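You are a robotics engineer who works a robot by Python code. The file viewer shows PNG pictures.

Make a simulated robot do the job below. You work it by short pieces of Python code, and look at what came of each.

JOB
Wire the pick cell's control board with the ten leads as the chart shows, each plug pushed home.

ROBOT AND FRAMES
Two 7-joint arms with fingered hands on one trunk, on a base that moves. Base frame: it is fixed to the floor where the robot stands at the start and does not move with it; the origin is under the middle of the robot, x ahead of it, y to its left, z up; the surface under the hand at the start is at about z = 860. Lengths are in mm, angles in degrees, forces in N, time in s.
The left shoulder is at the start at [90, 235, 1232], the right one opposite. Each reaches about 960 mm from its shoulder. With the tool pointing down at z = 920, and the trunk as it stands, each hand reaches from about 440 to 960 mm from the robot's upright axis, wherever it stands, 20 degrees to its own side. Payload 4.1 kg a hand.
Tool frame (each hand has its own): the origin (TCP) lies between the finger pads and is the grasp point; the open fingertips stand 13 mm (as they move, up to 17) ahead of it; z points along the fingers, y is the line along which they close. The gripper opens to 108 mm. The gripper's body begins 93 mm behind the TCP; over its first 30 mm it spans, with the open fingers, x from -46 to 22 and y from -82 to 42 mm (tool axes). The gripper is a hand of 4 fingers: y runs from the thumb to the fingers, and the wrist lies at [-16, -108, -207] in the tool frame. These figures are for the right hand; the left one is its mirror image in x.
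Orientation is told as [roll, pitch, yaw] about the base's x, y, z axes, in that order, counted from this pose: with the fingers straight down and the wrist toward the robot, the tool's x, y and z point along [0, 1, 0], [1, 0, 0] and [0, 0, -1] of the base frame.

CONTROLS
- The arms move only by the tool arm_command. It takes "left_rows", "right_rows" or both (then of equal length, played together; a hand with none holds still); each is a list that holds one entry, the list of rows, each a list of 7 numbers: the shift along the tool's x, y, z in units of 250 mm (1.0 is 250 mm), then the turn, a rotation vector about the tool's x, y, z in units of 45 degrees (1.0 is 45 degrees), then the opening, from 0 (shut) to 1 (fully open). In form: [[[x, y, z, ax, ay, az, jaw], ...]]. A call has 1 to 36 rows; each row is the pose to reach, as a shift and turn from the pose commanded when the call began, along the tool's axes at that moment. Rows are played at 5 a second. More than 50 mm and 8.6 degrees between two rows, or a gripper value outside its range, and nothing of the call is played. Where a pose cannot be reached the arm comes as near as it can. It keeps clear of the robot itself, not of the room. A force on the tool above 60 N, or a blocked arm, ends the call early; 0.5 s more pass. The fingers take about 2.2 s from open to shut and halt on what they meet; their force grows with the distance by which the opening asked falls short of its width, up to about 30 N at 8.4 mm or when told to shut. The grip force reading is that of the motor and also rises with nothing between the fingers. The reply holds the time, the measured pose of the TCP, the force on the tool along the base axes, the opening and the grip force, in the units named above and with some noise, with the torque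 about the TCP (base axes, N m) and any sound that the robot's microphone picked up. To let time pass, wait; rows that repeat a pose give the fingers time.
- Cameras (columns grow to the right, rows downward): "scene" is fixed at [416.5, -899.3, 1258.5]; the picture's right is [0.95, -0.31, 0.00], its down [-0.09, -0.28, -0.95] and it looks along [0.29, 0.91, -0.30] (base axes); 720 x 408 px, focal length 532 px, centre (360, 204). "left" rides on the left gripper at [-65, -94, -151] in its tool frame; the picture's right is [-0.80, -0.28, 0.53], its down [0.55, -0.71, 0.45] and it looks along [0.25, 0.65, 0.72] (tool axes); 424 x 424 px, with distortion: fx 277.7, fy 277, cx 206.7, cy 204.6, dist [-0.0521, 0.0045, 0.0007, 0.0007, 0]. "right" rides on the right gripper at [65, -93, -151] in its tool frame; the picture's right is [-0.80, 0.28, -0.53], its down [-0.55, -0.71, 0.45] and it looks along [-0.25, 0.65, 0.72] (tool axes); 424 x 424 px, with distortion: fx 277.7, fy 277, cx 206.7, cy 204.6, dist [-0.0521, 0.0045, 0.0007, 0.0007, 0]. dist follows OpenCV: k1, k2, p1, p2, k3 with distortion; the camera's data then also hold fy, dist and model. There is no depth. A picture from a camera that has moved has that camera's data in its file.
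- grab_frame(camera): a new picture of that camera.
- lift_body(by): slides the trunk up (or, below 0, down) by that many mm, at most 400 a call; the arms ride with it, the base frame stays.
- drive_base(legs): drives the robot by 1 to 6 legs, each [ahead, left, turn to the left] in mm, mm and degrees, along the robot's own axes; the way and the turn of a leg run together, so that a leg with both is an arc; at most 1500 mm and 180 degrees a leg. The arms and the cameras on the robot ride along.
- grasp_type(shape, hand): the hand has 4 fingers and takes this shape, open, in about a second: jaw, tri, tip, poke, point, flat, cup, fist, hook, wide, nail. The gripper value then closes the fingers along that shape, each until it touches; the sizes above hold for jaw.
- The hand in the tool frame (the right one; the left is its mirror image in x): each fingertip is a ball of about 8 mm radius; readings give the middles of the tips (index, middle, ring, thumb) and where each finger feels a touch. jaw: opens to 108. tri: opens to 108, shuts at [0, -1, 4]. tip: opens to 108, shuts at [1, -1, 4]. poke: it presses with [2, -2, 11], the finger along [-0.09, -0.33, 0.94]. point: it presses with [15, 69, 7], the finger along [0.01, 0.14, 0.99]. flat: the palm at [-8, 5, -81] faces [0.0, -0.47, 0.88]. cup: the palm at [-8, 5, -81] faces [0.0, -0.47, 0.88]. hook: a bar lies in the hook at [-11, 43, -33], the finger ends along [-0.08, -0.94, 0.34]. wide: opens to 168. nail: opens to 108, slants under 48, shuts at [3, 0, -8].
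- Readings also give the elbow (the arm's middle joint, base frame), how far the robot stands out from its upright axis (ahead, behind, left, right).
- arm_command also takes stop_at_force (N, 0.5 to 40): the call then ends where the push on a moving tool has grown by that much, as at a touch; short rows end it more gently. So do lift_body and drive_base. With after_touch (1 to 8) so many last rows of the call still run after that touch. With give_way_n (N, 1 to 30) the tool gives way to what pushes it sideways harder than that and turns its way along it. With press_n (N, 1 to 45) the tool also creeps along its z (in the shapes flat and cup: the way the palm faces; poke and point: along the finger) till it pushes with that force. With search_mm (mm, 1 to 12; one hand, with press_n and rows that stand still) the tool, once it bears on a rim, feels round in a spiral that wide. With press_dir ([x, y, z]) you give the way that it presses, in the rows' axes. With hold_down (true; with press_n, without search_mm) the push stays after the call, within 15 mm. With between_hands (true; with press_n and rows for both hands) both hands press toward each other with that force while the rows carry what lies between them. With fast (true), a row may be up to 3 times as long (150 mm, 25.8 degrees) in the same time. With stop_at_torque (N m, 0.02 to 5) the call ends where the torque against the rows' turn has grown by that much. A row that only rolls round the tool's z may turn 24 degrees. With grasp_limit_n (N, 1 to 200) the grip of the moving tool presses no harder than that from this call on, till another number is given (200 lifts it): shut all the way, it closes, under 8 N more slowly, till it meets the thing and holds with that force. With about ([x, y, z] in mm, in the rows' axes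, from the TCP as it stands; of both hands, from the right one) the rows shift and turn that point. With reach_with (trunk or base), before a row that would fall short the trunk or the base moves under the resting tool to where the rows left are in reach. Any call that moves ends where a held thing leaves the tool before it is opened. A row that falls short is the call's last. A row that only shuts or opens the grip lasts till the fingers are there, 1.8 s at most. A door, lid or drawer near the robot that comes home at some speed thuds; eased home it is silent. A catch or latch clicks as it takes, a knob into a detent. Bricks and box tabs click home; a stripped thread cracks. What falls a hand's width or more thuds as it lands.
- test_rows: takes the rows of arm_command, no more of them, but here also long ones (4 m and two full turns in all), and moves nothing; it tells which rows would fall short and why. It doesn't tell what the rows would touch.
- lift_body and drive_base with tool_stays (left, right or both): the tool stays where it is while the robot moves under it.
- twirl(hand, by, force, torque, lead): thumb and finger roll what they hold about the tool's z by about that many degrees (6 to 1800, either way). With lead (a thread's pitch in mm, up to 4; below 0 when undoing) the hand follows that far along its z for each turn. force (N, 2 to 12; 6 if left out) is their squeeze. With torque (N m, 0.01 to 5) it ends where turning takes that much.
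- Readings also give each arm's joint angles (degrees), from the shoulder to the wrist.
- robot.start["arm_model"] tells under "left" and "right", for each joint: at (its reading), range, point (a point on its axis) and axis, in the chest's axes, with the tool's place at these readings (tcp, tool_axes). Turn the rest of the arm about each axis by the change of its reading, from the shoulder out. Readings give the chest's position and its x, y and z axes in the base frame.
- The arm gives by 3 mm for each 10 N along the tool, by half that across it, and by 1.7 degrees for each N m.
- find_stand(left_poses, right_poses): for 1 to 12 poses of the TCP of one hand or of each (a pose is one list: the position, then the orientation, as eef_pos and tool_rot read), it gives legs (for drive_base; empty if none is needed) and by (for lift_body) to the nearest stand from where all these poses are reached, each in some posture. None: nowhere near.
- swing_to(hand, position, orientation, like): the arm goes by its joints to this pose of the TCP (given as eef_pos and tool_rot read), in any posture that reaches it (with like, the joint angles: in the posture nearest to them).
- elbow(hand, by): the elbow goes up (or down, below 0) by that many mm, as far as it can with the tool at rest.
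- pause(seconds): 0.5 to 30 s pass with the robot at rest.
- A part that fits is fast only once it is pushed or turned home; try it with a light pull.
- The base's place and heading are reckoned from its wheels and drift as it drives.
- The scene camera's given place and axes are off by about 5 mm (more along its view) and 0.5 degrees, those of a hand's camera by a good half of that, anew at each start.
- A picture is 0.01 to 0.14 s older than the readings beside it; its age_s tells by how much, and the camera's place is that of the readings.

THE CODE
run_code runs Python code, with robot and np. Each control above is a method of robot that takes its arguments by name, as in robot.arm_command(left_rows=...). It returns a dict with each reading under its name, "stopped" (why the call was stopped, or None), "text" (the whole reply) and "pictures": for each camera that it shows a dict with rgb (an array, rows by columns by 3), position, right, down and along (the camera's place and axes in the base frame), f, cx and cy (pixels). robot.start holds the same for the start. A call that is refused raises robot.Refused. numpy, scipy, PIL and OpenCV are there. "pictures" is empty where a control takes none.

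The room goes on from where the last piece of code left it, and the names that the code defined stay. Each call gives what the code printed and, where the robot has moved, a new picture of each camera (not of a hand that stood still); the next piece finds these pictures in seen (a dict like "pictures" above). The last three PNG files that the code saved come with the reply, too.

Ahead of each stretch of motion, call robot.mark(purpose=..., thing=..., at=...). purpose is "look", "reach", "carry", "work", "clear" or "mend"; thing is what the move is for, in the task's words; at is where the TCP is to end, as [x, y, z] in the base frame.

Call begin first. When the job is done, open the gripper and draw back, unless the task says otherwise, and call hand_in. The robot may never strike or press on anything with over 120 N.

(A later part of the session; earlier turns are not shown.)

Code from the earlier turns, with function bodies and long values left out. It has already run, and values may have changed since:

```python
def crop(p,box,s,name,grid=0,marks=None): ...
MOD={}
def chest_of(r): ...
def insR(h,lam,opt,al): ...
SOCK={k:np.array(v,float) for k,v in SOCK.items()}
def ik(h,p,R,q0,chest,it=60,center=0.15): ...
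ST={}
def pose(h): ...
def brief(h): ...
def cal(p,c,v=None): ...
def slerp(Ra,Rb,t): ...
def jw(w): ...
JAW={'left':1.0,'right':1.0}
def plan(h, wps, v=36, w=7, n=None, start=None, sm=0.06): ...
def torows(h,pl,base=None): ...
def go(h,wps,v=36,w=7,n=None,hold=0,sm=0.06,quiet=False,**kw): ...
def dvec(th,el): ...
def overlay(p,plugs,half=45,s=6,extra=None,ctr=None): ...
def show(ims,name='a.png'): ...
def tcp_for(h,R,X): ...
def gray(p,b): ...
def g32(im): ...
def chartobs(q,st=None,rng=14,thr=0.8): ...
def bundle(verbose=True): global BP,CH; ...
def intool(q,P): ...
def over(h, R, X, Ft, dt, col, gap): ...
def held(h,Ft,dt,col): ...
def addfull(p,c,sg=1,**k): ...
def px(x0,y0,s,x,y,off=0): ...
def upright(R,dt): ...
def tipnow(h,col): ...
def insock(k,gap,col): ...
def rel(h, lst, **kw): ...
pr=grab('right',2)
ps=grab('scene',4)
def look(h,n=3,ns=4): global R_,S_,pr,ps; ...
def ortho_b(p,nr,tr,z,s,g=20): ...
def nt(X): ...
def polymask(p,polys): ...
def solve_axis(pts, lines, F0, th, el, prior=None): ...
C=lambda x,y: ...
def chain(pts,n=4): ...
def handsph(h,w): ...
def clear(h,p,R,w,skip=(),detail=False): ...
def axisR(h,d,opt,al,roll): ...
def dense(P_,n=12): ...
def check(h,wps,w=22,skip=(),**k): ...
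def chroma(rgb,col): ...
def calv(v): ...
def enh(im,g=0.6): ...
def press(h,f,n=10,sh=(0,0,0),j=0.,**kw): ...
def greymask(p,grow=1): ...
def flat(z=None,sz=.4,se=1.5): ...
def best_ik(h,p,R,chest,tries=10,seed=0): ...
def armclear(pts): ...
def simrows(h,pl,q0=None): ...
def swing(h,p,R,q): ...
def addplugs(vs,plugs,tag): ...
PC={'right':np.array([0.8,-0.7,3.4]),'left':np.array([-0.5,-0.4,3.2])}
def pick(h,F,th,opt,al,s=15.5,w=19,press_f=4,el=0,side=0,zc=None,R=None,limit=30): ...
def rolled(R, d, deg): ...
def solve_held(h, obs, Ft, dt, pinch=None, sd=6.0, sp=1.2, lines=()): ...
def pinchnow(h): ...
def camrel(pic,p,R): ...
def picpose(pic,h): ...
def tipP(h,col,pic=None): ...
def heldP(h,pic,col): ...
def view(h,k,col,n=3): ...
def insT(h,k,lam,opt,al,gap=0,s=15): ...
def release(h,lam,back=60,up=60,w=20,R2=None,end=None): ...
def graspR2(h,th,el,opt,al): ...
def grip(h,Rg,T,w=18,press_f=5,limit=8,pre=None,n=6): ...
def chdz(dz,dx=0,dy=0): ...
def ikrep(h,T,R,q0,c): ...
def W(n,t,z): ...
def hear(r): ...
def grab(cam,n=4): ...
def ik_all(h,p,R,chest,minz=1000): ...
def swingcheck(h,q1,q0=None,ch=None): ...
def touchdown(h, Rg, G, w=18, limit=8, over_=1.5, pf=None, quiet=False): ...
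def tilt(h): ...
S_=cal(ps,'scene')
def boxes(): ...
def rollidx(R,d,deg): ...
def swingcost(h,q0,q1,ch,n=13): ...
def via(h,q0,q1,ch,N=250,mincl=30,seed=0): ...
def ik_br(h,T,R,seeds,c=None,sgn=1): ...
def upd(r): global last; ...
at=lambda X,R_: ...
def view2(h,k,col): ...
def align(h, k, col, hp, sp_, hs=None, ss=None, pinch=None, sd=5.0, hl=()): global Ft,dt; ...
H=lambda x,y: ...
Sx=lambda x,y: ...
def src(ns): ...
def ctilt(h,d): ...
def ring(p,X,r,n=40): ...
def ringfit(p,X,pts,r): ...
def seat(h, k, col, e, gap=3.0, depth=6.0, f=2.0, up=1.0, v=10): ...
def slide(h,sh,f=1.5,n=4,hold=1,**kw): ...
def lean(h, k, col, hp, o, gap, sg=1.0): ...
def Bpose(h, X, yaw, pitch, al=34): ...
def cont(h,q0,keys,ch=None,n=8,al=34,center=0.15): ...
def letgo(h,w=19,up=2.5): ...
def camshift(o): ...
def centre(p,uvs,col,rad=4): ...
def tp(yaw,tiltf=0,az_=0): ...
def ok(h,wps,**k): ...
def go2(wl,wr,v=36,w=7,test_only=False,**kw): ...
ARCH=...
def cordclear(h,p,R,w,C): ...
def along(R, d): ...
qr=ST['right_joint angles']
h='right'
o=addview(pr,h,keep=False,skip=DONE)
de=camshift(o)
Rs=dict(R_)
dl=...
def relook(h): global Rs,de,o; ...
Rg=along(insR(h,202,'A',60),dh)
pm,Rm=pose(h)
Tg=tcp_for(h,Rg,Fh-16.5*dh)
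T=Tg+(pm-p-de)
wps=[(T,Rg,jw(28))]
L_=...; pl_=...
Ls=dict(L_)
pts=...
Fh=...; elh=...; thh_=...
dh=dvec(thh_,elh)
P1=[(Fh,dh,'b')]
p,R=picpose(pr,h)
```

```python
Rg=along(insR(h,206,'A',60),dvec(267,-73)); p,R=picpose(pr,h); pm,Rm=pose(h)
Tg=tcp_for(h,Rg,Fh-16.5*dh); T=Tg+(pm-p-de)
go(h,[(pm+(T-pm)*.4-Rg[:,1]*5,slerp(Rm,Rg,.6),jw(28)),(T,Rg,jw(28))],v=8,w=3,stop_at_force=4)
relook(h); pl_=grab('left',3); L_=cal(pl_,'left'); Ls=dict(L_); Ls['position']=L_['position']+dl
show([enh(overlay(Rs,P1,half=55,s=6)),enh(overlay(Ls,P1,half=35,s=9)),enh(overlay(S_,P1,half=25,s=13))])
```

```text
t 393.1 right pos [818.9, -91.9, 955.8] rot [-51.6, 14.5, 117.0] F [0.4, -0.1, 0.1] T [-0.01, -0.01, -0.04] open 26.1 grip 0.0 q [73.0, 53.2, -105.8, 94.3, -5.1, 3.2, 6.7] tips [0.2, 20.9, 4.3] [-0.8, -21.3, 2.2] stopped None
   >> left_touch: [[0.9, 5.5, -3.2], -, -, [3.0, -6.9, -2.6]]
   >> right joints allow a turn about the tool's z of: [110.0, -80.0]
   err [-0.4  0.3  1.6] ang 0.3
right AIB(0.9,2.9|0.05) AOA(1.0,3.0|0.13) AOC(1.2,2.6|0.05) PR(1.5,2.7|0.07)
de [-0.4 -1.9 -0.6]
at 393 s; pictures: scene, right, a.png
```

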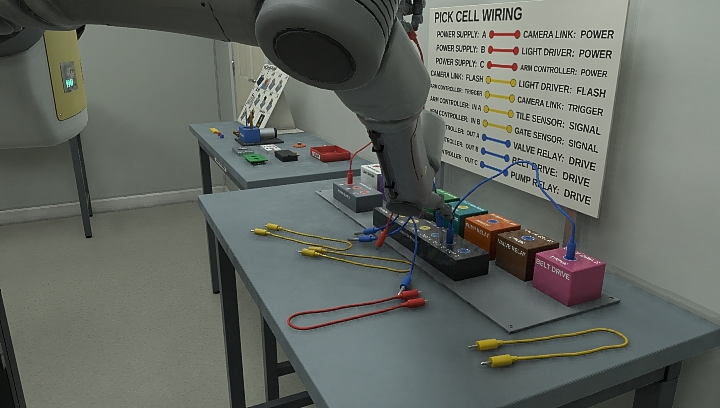

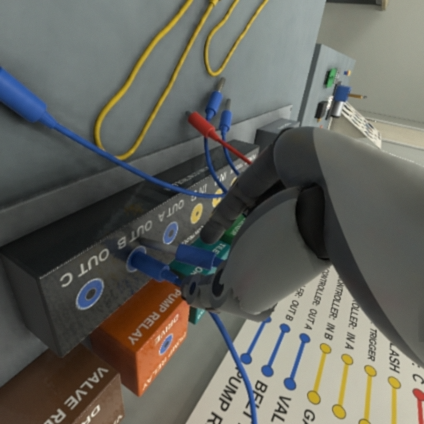

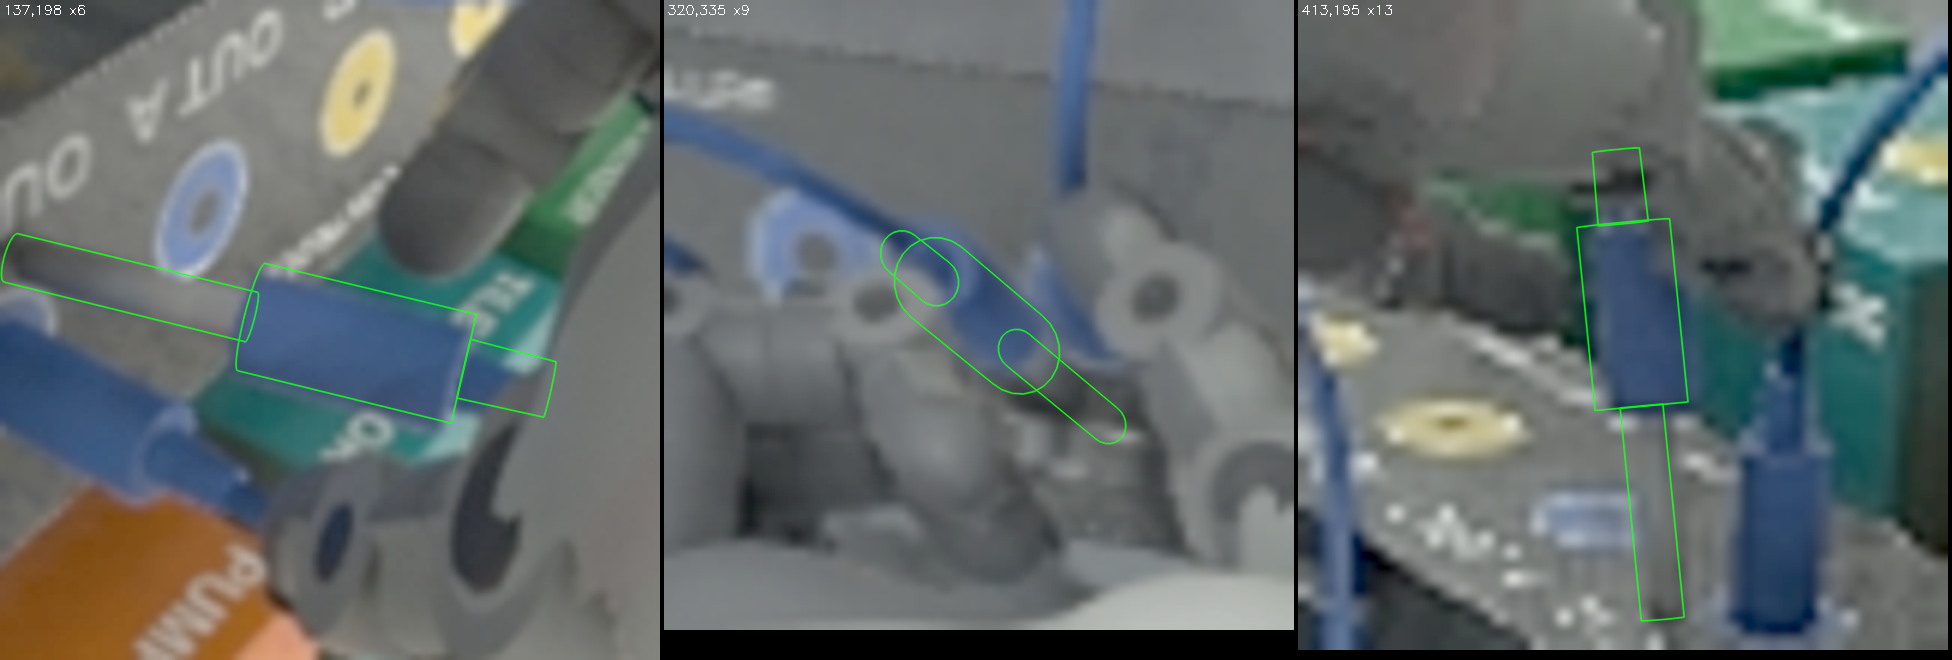

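```python
pts=[(S_,0,px(413,195,13,1644,408,1298),.4),(S_,-25.5,px(413,195,13,1630,226,1298),.5),(Rs,0,px(137,198,6,252,324),.5),(Rs,-25.5,px(137,198,6,456,372),.5),(Ls,-25.5,px(320,335,9,935,262,664),.5)]
Fh,thh_,elh=solve_axis(pts,[(Rs,px(137,198,6,30,262),.6),(S_,px(413,195,13,1660,600,1298),.5)],Fh,267,-69); dh=dvec(thh_,elh)
p,R=picpose(pr,h); v=R.T@(Fh-16.5*dh-p-de)-PC[h]; dt=R.T@dh; print('offset in tool',v,'axis',dt)
nn=np.cross(dt,[0,1,0]); nn/=np.linalg.norm(nn); print('across',v@nn,'along',v@dt)
sh=R@(nn*(v@nn)+np.array([0,v[1],0]))
if np.linalg.norm(sh)<4:
    rel(h,[(sh,jw(28)),(sh,0.),(sh,0.)],grasp_limit_n=7); brief(h); ctilt(h,dt); tilt(h)
    relook(h); show([enh(crop(pr,(137,198,247,308),7,'c.png'),.7),enh(crop(ps,(413,195,463,245),15,'c.png'),.7)])
```

```text
F [823.3 -93.2 935.4] th,el [278.2 -75.5] sd [0.9 1.3 0.6 9.  2.7] res [ 1.2  0.3  0.3 -0.2 -0.5 -1.4  0.7  1.2 -1.   1.2 -0.3  1.3]
offset in tool [-0.5  0.7  2.8] axis [0.8 0.  0.6]
across 2.591015179940237 along 1.1181052233325446
t 395.3 right pos [820.1, -91.5, 954.2] rot [-51.6, 14.5, 117.0] F [1.0, -1.7, 1.7] T [-0.03, -0.02, -0.03] open 3.1 grip 7.6 q [73.1, 52.9, -105.9, 93.9, -5.0, 3.3, 6.8] tips [1.0, 9.9, 5.1] [0.1, -14.5, 4.5] stopped None
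   >> left_touch: [[0.5, 5.9, -3.1], -, -, [4.1, -6.5, -1.8]]
   >> right_touch: [[1.2, 5.5, 4.3], -, -, [1.0, -8.4, 4.2]]
   >> right joints allow a turn about the tool's z of: [110.0, -80.0]
tilt idx -10 thumb -7 mean -9 | axial -0.3 0.7 | touch dist 13.9 tips 24.4
contact vec idx [ 0.2 -4.4 -0.8] thumb [ 0.9  6.1 -0.3] touch dist 13.9 tips 24.4
right AIB(0.9,0.6|0.07) AOA(0.8,0.5|0.11) AOC(0.9,0.5|0.06) PR(0.8,0.2|0.08)
de [-0.8 -0.4 -0.1]
at 395 s; pictures: scene, right, c.png, a.png
```

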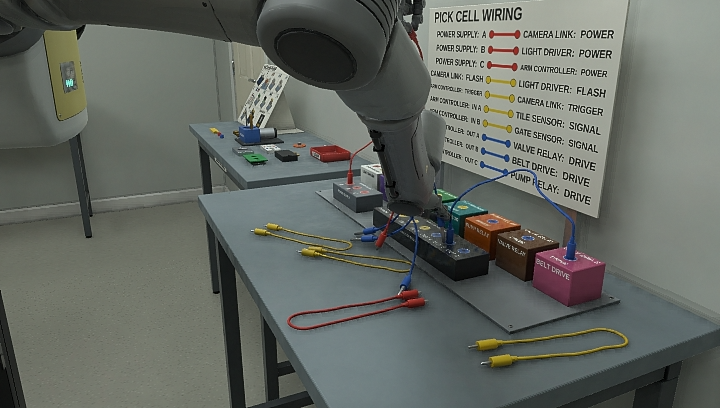

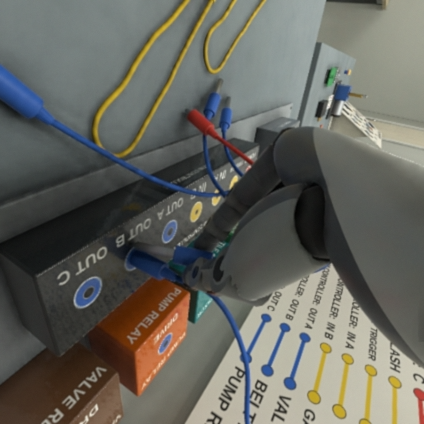

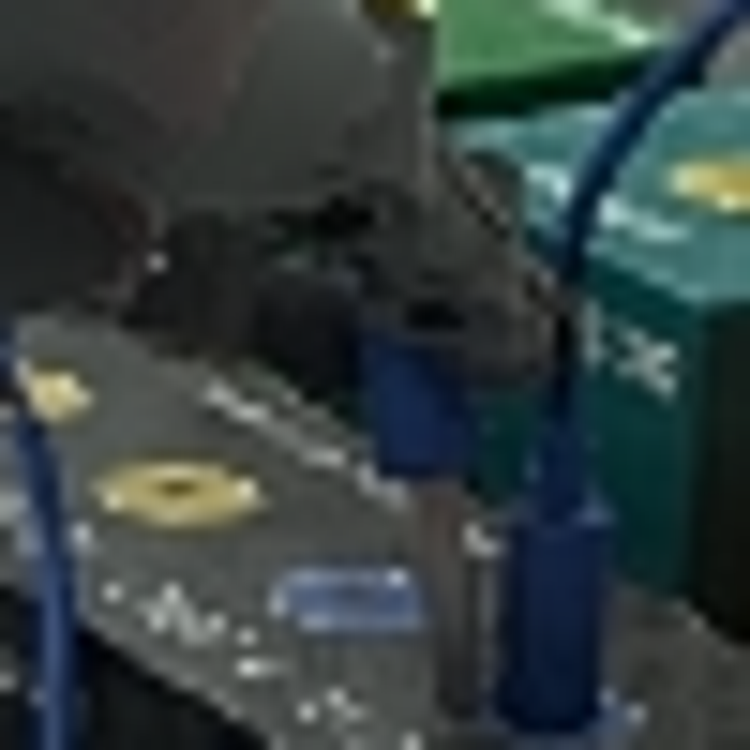

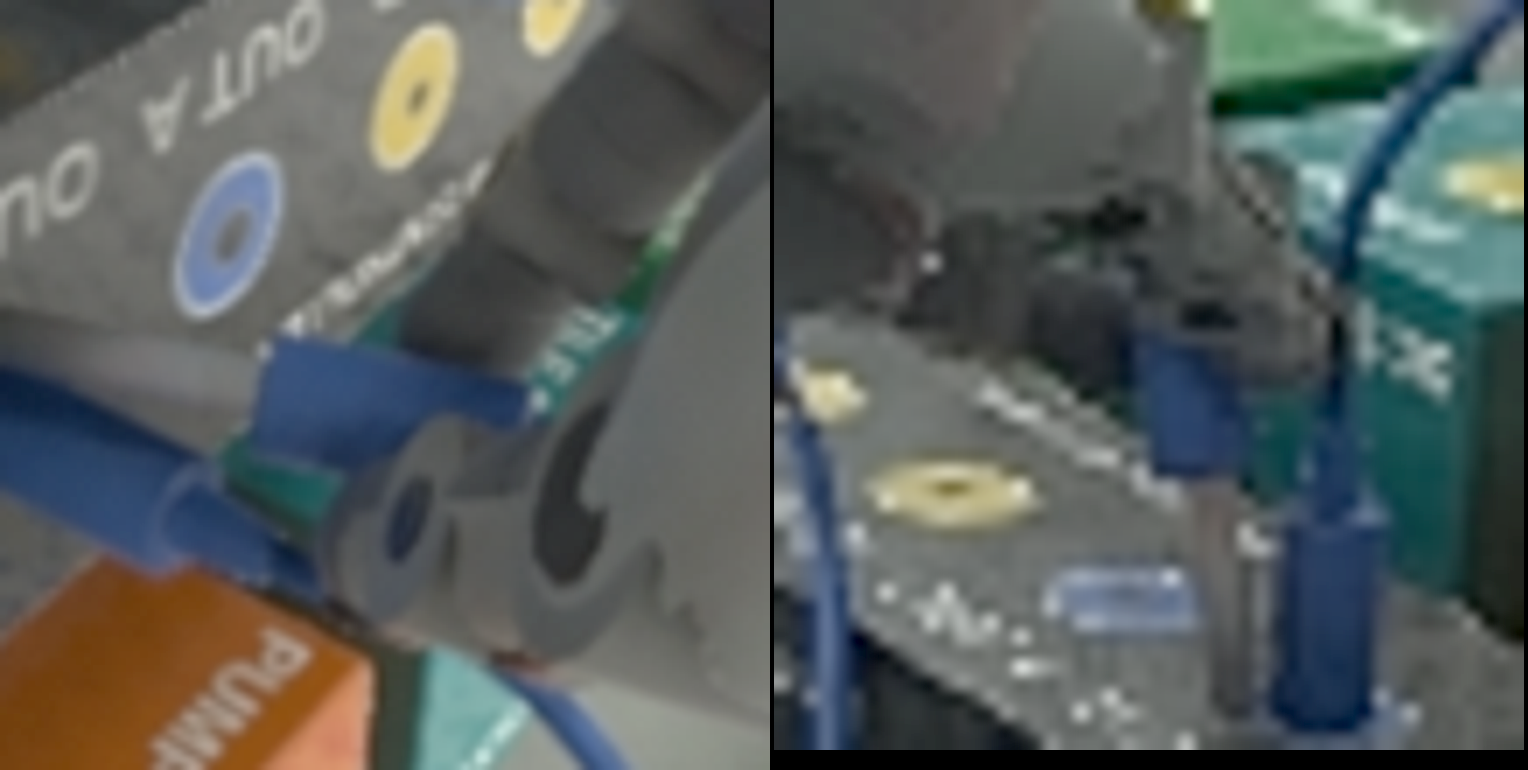

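```python
p,R=pose('right'); Rv=insR('right',192,'A',58)
wr=[(p+[-8,0,14],R,0.),(p+[-22,-25,26],slerp(R,Rv,.4),0.),(np.array([805,-165,985.]),Rv,0.)]
wl=[(np.array([765,-40,1330.]),tp(38,20),0.),(np.array([745,-35,1410.]),tp(38,26),0.)]
robot.mark(purpose='work',thing='draw the red lead out of the blue loops',at=[745,-35,1410])
if go2(wl,wr,v=22):
    ctilt('right',dt); tilt('left'); look('right',1,2); crop(ps,(240,0,520,330),4,'c.png')
```

```text
9 rows every row is in reach
t 397.8 left pos [742.2, -36.7, 1408.9] rot [-16.7, -20.4, 41.1] F [-0.3, 0.0, -0.6] T [0.06, 0.02, 0.01] open 7.1 grip 7.5 q [132.7, 34.2, -90.4, 87.3, -103.3, 97.3, -62.8] tips [-2.9, 9.8, -7.0] [-0.3, -13.1, -8.8] stopped None
   >> left_touch: [[2.1, 5.7, -3.0], -, -, [2.4, -7.3, -2.0]]
   >> right_touch: [[0.9, 6.1, 5.6], -, -, [1.3, -6.8, 3.7]]
   >> left joints allow a turn about the tool's z of: [90.0, -270.0]
   >> right joints allow a turn about the tool's z of: [100.0, -70.0]
t 397.8 right pos [807.4, -165.2, 983.4] rot [-58.0, 0.1, 102.6] F [0.2, -1.0, 0.0] T [-0.01, 0.02, -0.03] open 3.6 grip 6.9 q [47.7, 62.4, -76.9, 101.5, -7.2, 1.2, 5.2] tips [0.9, 10.9, 4.6] [0.0, -12.4, 3.6] stopped None
   >> left_touch: [[2.1, 5.7, -3.0], -, -, [2.4, -7.3, -2.0]]
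   >> right_touch: [[0.9, 6.1, 5.6], -, -, [1.3, -6.8, 3.7]]
   >> left joints allow a turn about the tool's z of: [90.0, -270.0]
   >> right joints allow a turn about the tool's z of: [100.0, -70.0]
tilt idx 10 thumb -7 mean 2 | axial 0.5 1.2 | touch dist 13.0 tips 23.3
contact vec idx [ 5.  -4.1  4. ] thumb [2.7 5.8 6.8] touch dist 13.0 tips 23.1
at 399 s; pictures: scene, right, left, c.png
```

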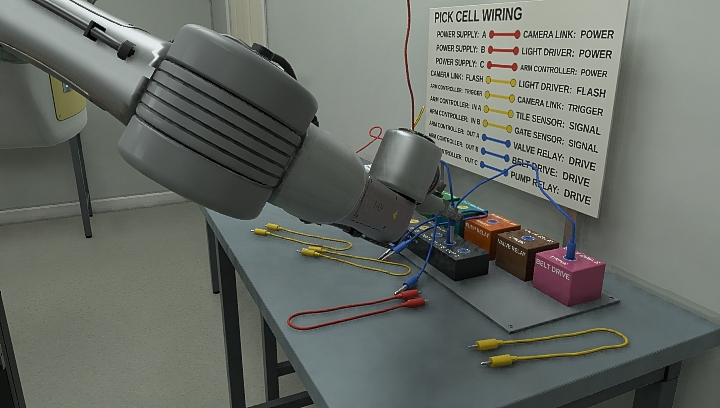

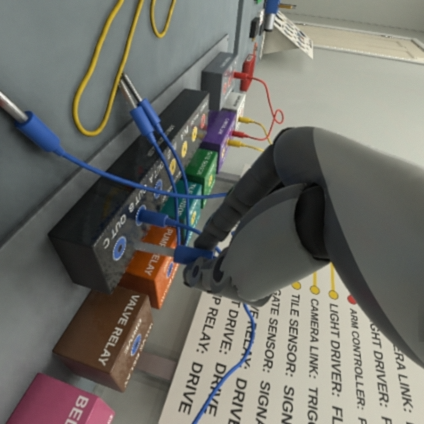

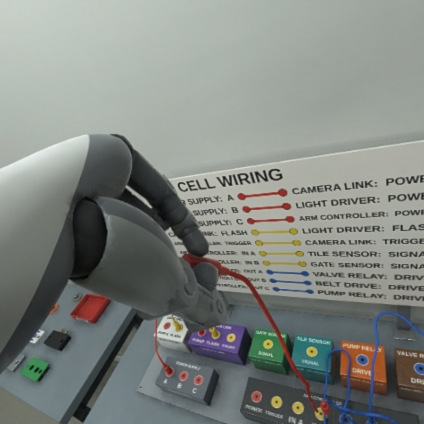

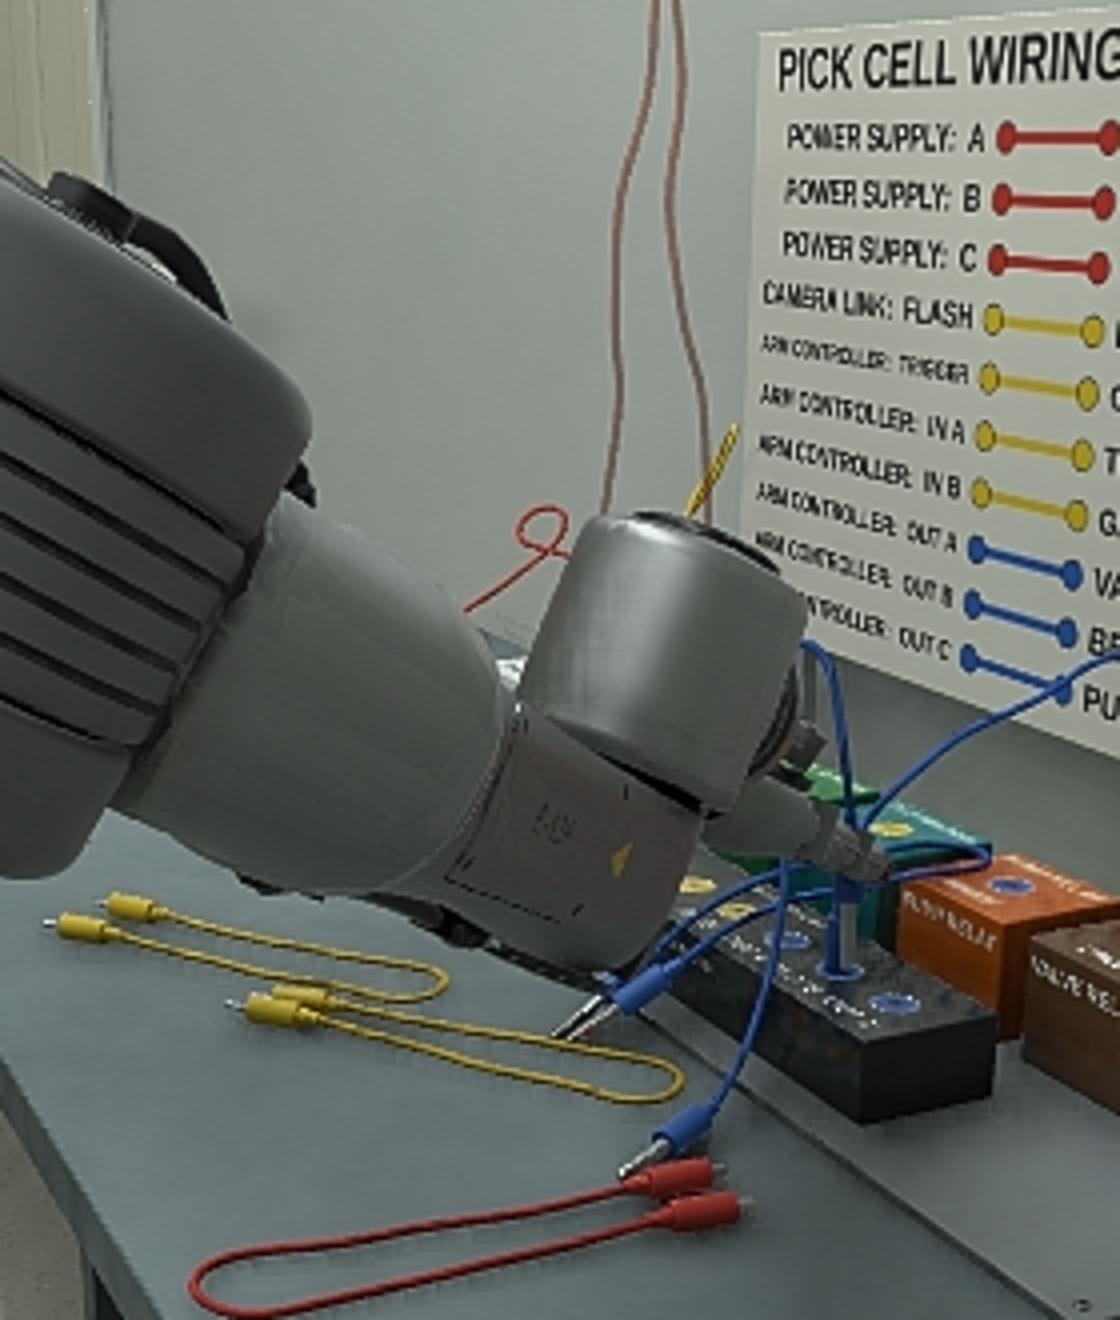

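```python
h='right'; pr=grab('right',1); ps=grab('scene',1); pl_=grab('left',1); R_,S_,L_=cal(pr,'right'),cal(ps,'scene'),cal(pl_,'left')
show([enh(crop(pr,(0,60,280,400),4,'c.png'),.7)],'a.png')
show([enh(crop(pl_,(240,300,424,424),7,'c.png'),.8)],'b.png')
show([enh(crop(ps,(370,140,540,310),7,'c.png'),.8)],'c.png')
```

```text
at 403 s; pictures: a.png, b.png, c.png
```

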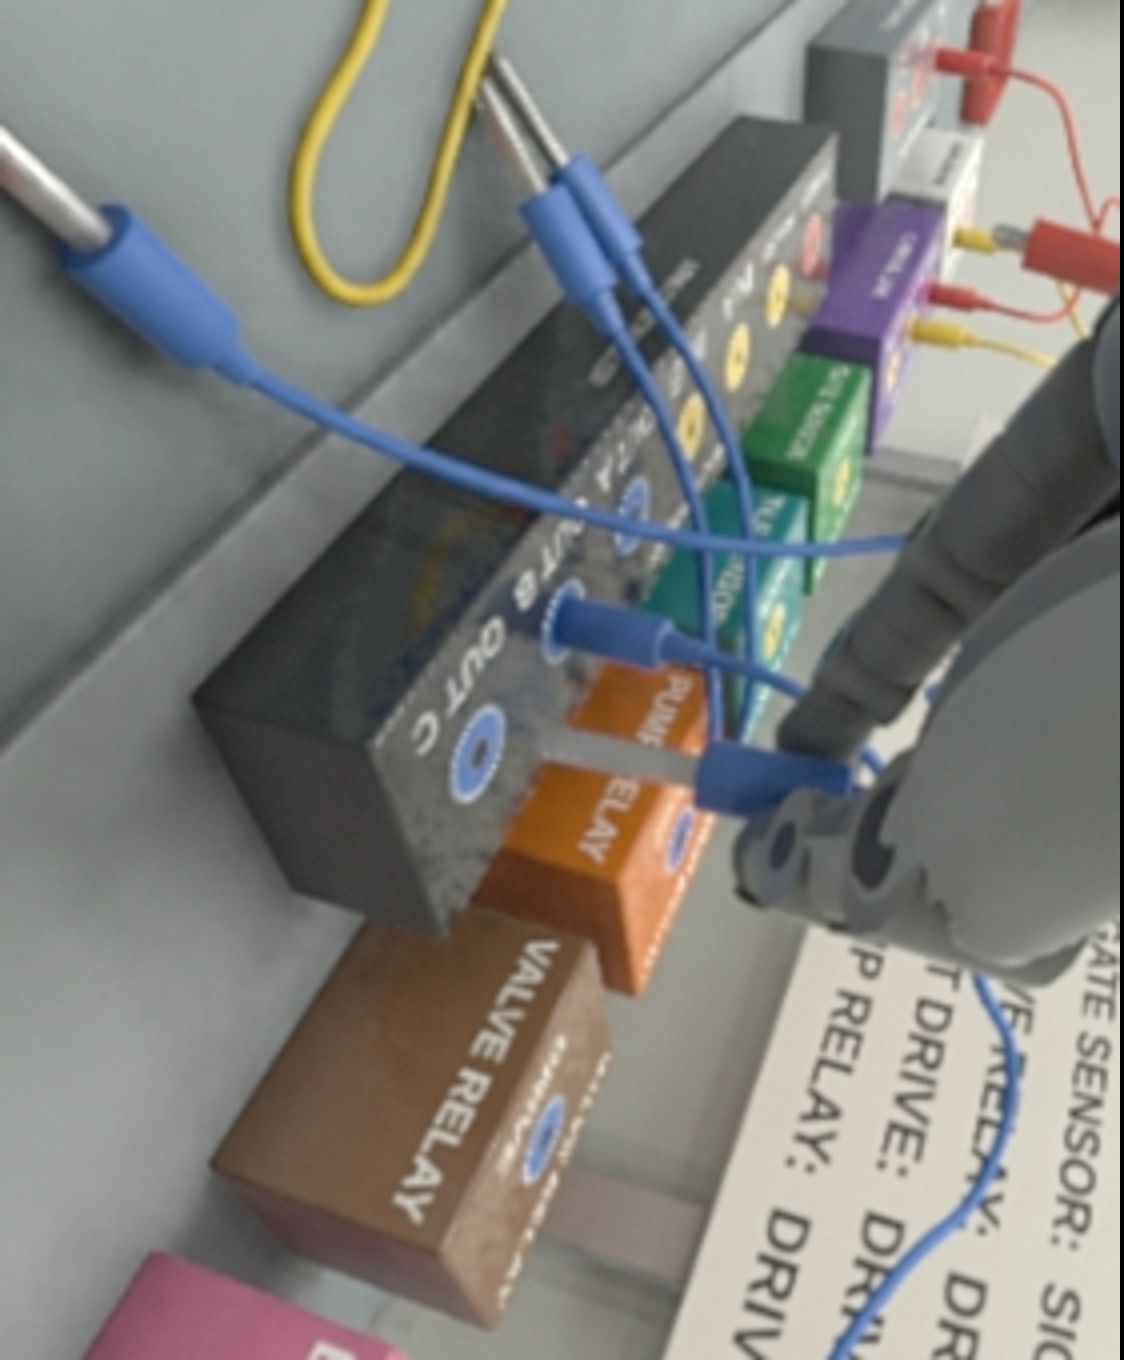

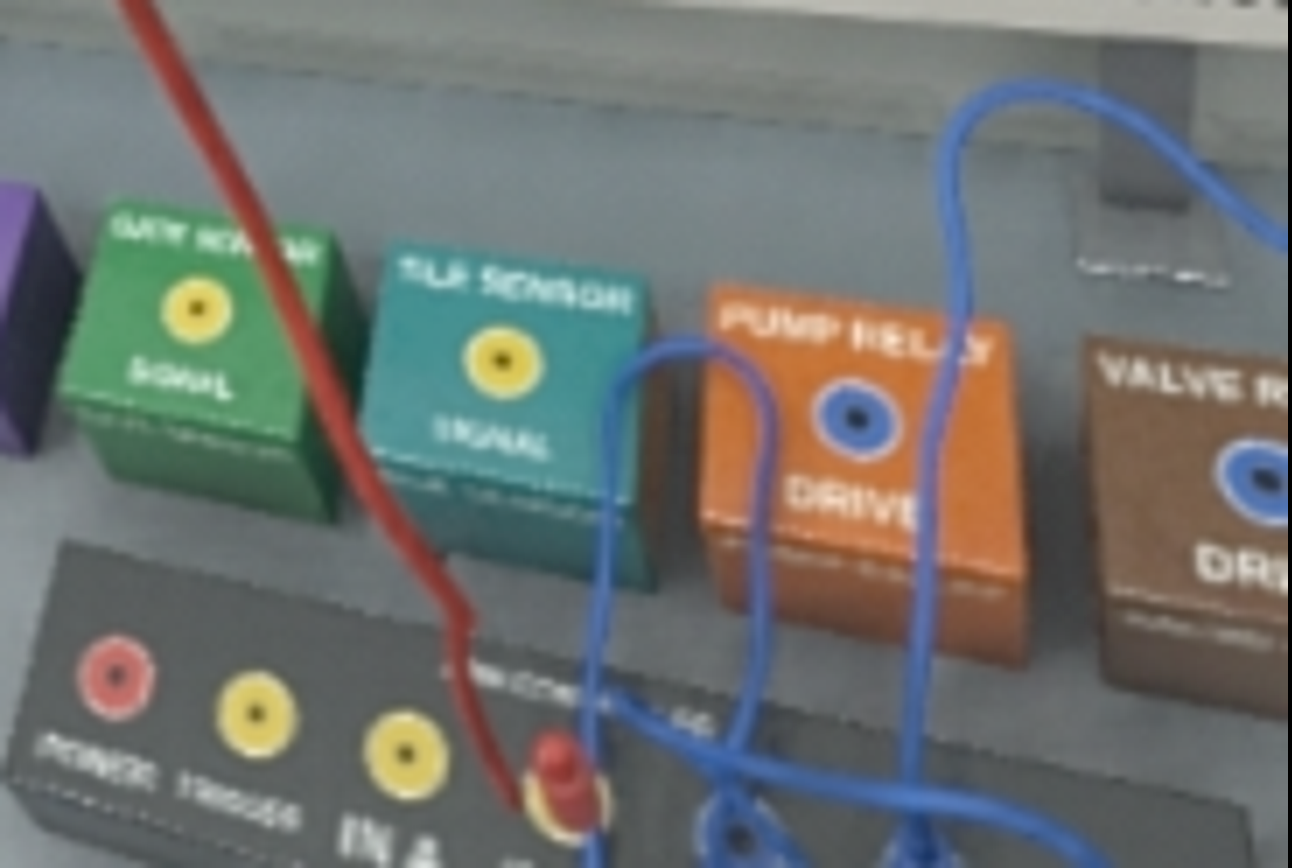

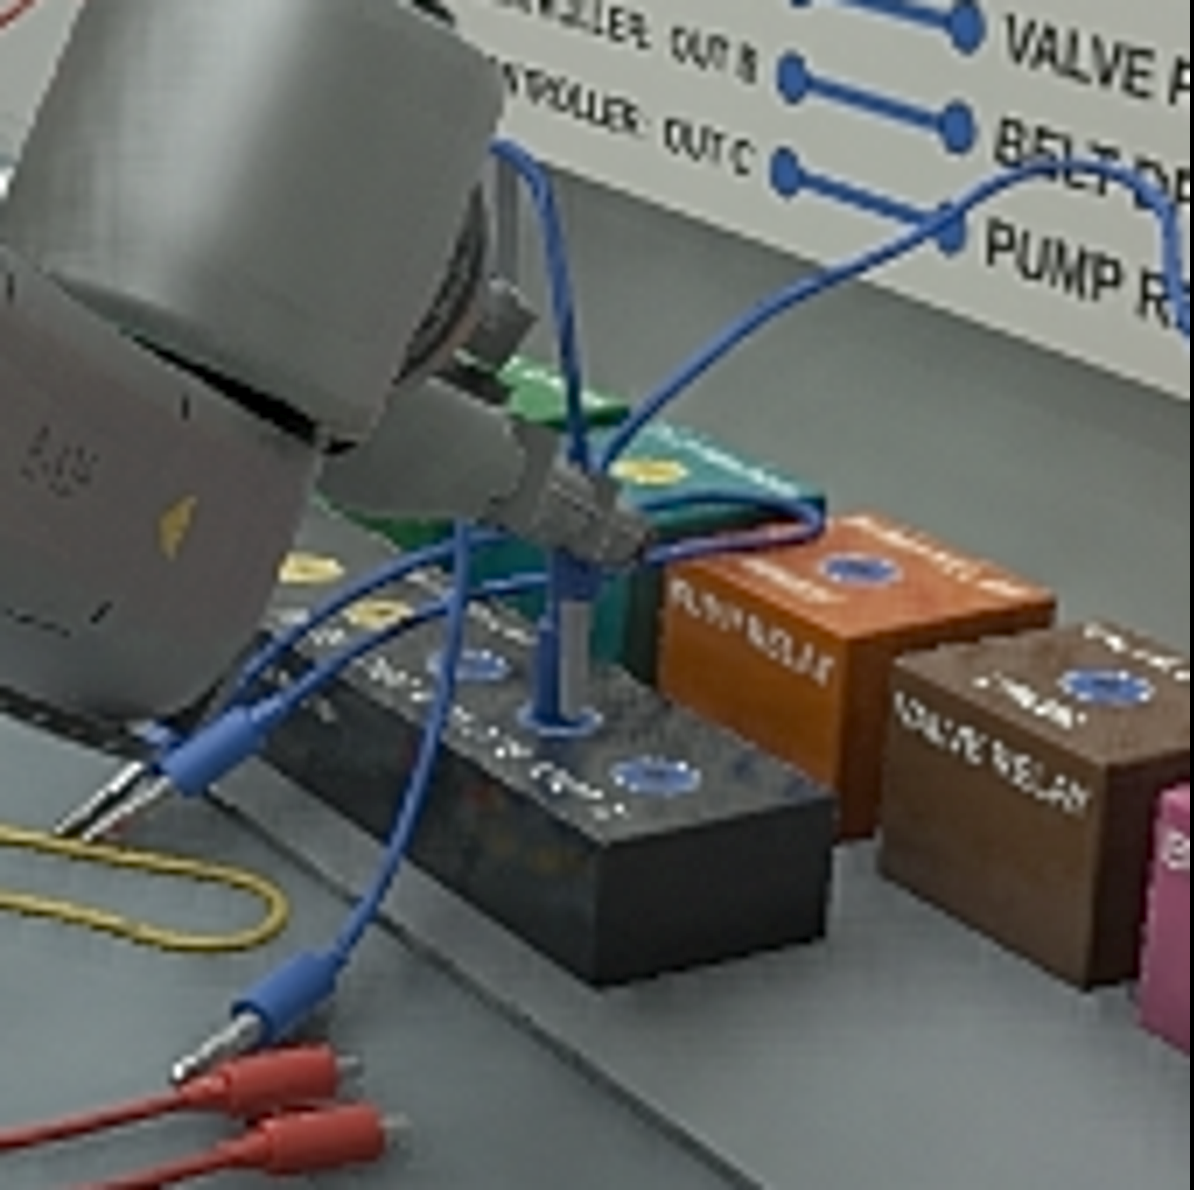

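```python
P_=picpose(pr,'right'); pin=pinchnow('right'); Ft=pin+16.5*dt
obs=[(R_,P_,0,px(0,60,4,704,772),.6),(R_,P_,29,px(0,60,4,537,742),.6),(S_,P_,29,px(370,140,7,575,715),1.5),(S_,P_,0,px(370,140,7,575,597),1.2)]
Ft,dt=solve_held('right',obs,Ft,dt,pinch=pin,sd=8,sp=.8)
q=np.array(ST['left_joint angles']); ch=chest_of(ST)
LAY=[([690,200,1400],45,15),([650,400,1345],60,0),([645,445,1295],65,0),([690,385,1215],60,5),([715,320,1145],55,8),([690,265,1080],55,5),([630,265,1015],58,0),([580,300,950],60,0),([555,320,895],60,0)]
for X,yaw,tf in LAY:
    q,e,er,pts=ik('left',np.array(X,float),tp(yaw,tf),q,ch,it=25); m=MOD['left']; print(X,q.round(),round(e+3*er),np.minimum(q-m['rg'][:,0],m['rg'][:,1]-q).min().round(),pts[3].round())
```

```text
F [16.4 -3.4 12.9] d [ 87.4 -15.3  46.1] dang [-6.1  9.8] sd [0.3 0.6 1.  2.7 1.8] res [-0.5 -0.4  0.6  0.2 -0.2  0.4 -0.1 -0.  -0.8  1.2  0.3 -0.6 -0.2  0.2 -0.2 -0.4]
[690, 200, 1400] [131.  68. -95. 107. -96.  97. -73.] 0 18.0 [ 416.  437. 1593.]
[650, 400, 1345] [122.  89. -96. 105. -97. 104. -88.] 0 11.0 [ 343.  543. 1519.]
[645, 445, 1295] [ 113.   94.  -93.  107. -102.  101.  -86.] 0 14.0 [ 328.  564. 1489.]
[690, 385, 1215] [ 104.   85.  -93.  112. -108.   92.  -73.] 0 23.0 [ 388.  544. 1475.]
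[715, 320, 1145] [  99.   74.  -96.  114. -116.   88.  -61.] 0 27.0 [ 453.  508. 1456.]
[690, 265, 1080] [  98.   63. -101.  116. -116.   88.  -49.] 0 27.0 [ 505.  463. 1439.]
[630, 265, 1015] [  93.   60. -105.  120. -116.   89.  -39.] 0 24.0 [ 521.  454. 1409.]
[580, 300, 950] [  84.   61. -108.  125. -126.   88.  -30.] 0 19.0 [ 512.  477. 1362.]
[555, 320, 895] [  76.   61. -109.  125. -134.   88.  -27.] 0 19.0 [ 504.  489. 1317.]
at 403 s; pictures: none, as the robot has not moved
```

```python
def go2(wl,wr,v=36,w=7,vr=None,sm=.06,**kw):
    a,b=plan('left',wl,v=v,w=w,sm=sm),plan('right',wr,v=vr or v,w=w); n=max(len(a),len(b)); a=a+[a[-1]]*(n-len(a)); b=b+[b[-1]]*(n-len(b)); A,B=torows('left',a),torows('right',b)
    t=robot.test_rows(left_rows=[A],right_rows=[B]); print(n,'rows',t['text'].split('\n')[0][:400])
    if 'every row' not in t['text']: return False
    r=upd(robot.arm_command(left_rows=[A],right_rows=[B],**kw)); JAW['left']=a[-1][2]; JAW['right']=b[-1][2]; brief('left'); brief('right'); return True
h='right'; k='VR'; col='b'
p,R=pose(h); Ri=upright(insR(h,186,'A',60),dt); Ti=over(h,Ri,SOCK[k],Ft,dt,col,9)
wr=[(np.array([860,-180,990.]),slerp(R,Ri,.6),0.),(Ti+[-12,0,6],Ri,0.),(Ti,Ri,0.)]
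LAY[-1]=([555,320,880],60,0)
wl=[(np.array(X,float),tp(yaw,tf),0.) for X,yaw,tf in LAY]
robot.mark(purpose='carry',thing='red lead to the free table; blue plug to VALVE RELAY: DRIVE',at=[555,320,880])
if go2(wl,wr,v=38,vr=24,sm=.025):
    ctilt('right',dt); tilt('left'); relook(h)
    X=tipP(h,col,pr)+de; print('tip-sock',X-SOCK[k])
    show([enh(overlay(R_,heldP(h,pr,col),half=60,s=7,extra=[SOCK[k]-de],ctr=X+[0,0,15])),enh(overlay(S_,heldP(h,pr,col),half=30,s=14,extra=[SOCK[k]],ctr=X+[0,0,15]))])
```

```text
31 rows every row is in reach
t 410.9 left pos [557.2, 319.0, 879.7] rot [-0.2, 0.1, 59.9] F [0.0, -0.3, 1.2] T [-0.03, -0.01, 0.01] open 5.9 grip 6.7 q [78.5, 57.7, -114.8, 123.6, -134.6, 85.2, -23.3] tips [-2.9, 9.8, -7.0] [-1.8, -11.8, -9.0] stopped None
   >> left_touch: [[1.9, 6.2, -1.4], -, -, [2.3, -5.7, -0.6]]
   >> right_touch: [[0.5, 5.8, 5.1], -, -, [1.5, -7.4, 4.2]]
   >> left joints allow a turn about the tool's z of: [40.0, -250.0]
   >> right joints allow a turn about the tool's z of: [90.0, -240.0]
t 410.9 right pos [947.9, -169.9, 988.3] rot [-62.3, -8.8, 96.1] F [1.0, 0.2, -0.6] T [0.0, 0.0, -0.01] open 3.1 grip 7.4 q [49.0, 46.4, -67.2, 71.7, -0.5, 14.1, 1.2] tips [0.9, 10.9, 4.6] [0.0, -12.4, 3.6] stopped None
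   >> left_touch: [[1.9, 6.2, -1.4], -, -, [2.3, -5.7, -0.6]]
   >> right_touch: [[0.5, 5.8, 5.1], -, -, [1.5, -7.4, 4.2]]
   >> left joints allow a turn about the tool's z of: [40.0, -250.0]
   >> right joints allow a turn about the tool's z of: [90.0, -240.0]
tilt idx 7 thumb -2 mean 3 | axial 0.7 0.8 | touch dist 13.3 tips 23.3
contact vec idx [ 4.8 -3.6  5.6] thumb [4.1 6.1 8.4] touch dist 11.9 tips 21.7
right AOC(1.0,0.4|0.08) PR(1.3,0.2|0.15)
de [-0.9  0.1 -0.3]
tip-sock [-1.7  2.  11.9]
at 411 s; pictures: scene, right, left, a.png
```

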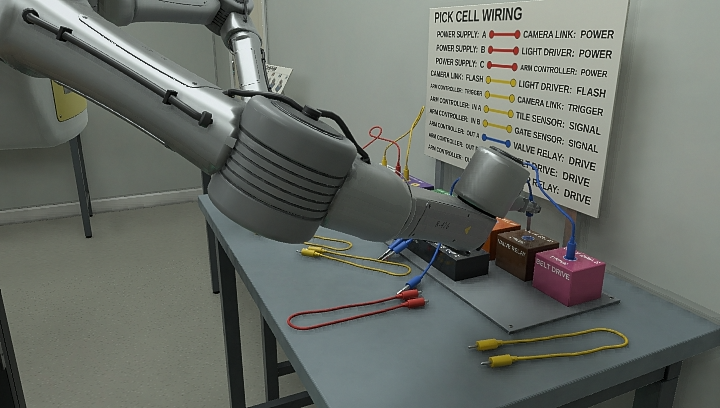

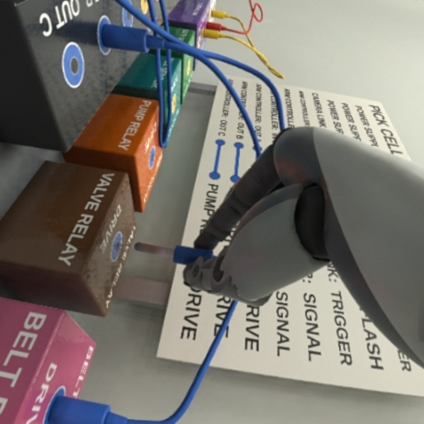

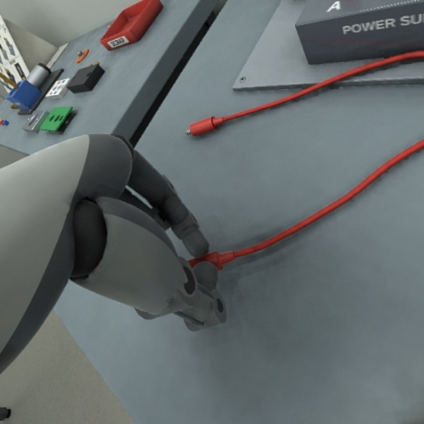

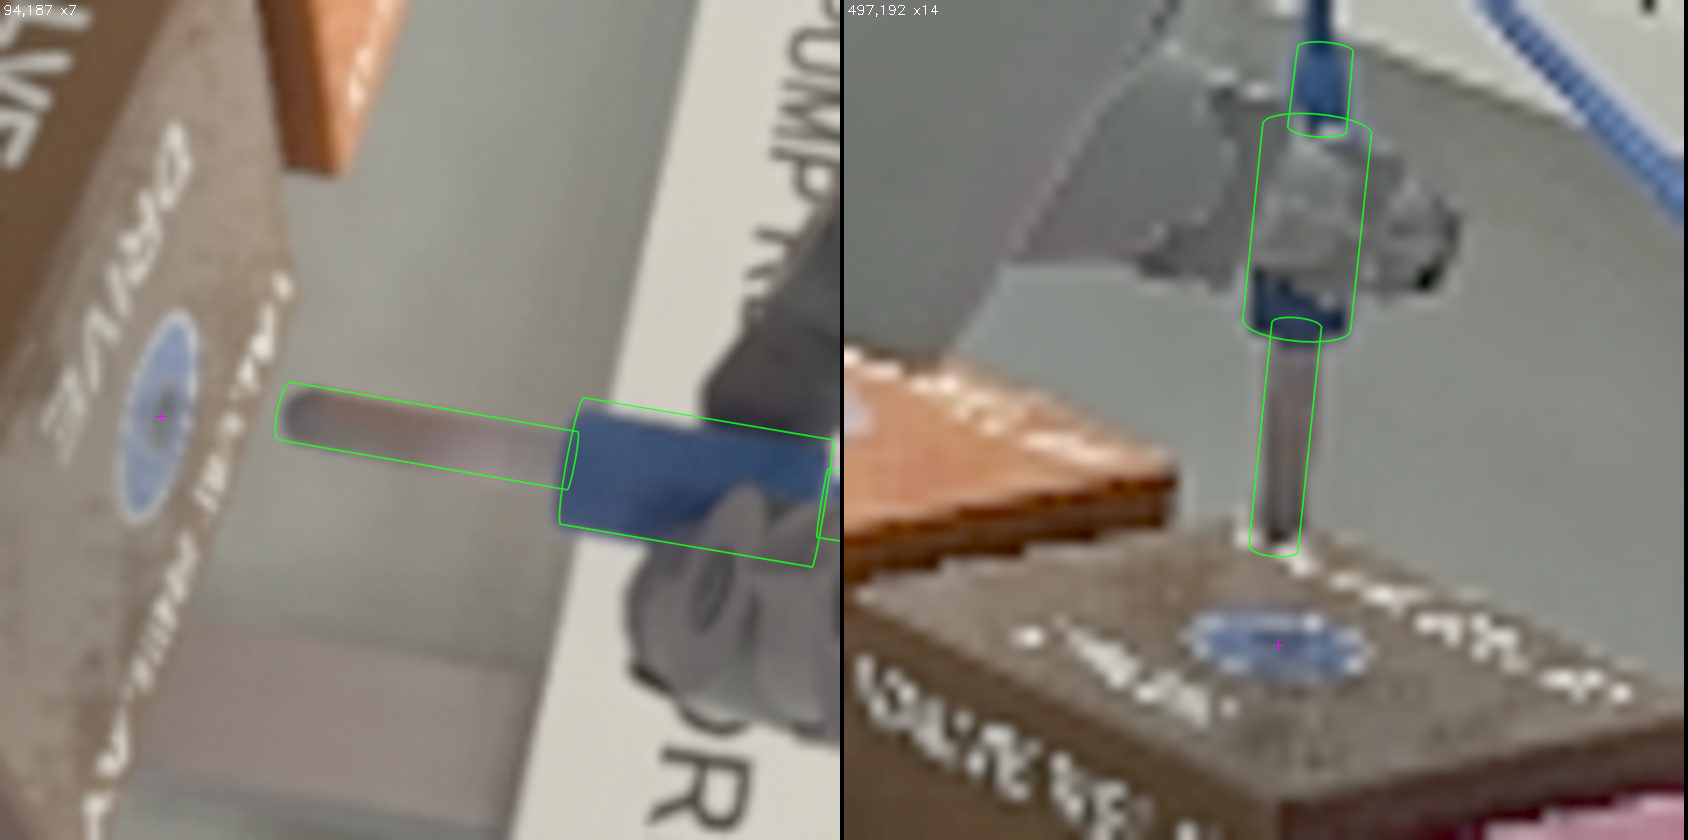

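```python
hp=[(29,px(94,187,7,283,415),.4),(0,px(94,187,7,567,470),.5)]
sp=[(29,px(497,192,14,1278,547,844),.4),(0,px(497,192,14,1298,333,844),.5),(-35.5,px(497,192,14,1322,48,844),1.)]
e=align(h,k,col,hp,sp,hs=[(SOCK[k],px(94,187,7,160,417))]+[(SOCK[a],o[a]) for a in o],ss=px(497,192,14,1279,647,844))
robot.mark(purpose='work',thing='blue plug into VALVE RELAY: DRIVE',at=[float(x) for x in SOCK[k]+[0,0,18]])
seat(h,k,col,e,gap=3,depth=12,f=3)
relook(h); X=tipP(h,col,pr)+de; print('tip-sock',X-SOCK[k])
show([enh(overlay(R_,heldP(h,pr,col),half=60,s=7,extra=[SOCK[k]-de],ctr=X+[0,0,25])),enh(overlay(S_,heldP(h,pr,col),half=30,s=14,extra=[SOCK[k]],ctr=X+[0,0,25]))])
```

```text
e [ -1.   -3.6 -11.7] sd [1.  0.9 0.4] dir [  2.8   3.1 -99.9] delta [-0.9  0.1 -0.2] maxres 0.7
t 413.9 right pos [948.6, -172.8, 965.8] rot [-60.5, -7.3, 95.7] F [0.0, -0.1, 0.3] T [-0.01, 0.03, 0.0] open 3.1 grip 7.5 q [49.8, 45.5, -69.9, 69.1, -0.4, 14.8, 1.9] tips [0.9, 10.9, 4.6] [0.0, -12.4, 3.6] stopped stopped in row 5 (right hand): the force on the tool changed by as much as was asked; the commanded pose now lies on the row's line, as far along as the tool got
   >> left_touch: [[1.8, 6.1, -1.0], -, -, [3.4, -6.2, -1.4]]
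   >> right_touch: [[1.0, 6.1, 4.7], -, -, [1.3, -7.1, 3.7]]
   >> right joints allow a turn about the tool's z of: [90.0, -240.0]
   >> stopped in row 5 (right hand): the force on the tool changed by as much as was asked; the commanded pose now lies on the row's line, as far along as the tool got
tip below surface 11.0 lateral [ 0.3 -0.7]
tilt idx 0 thumb -6 mean -3 | axial 0.7 0.5 | touch dist 13.2 tips 23.3
right AOC(0.4,-1.9|0.12)
de [-0.9  0.6  0.6]
tip-sock [ -0.3  -0.9 -10.1]
at 414 s; pictures: scene, right, a.png
```

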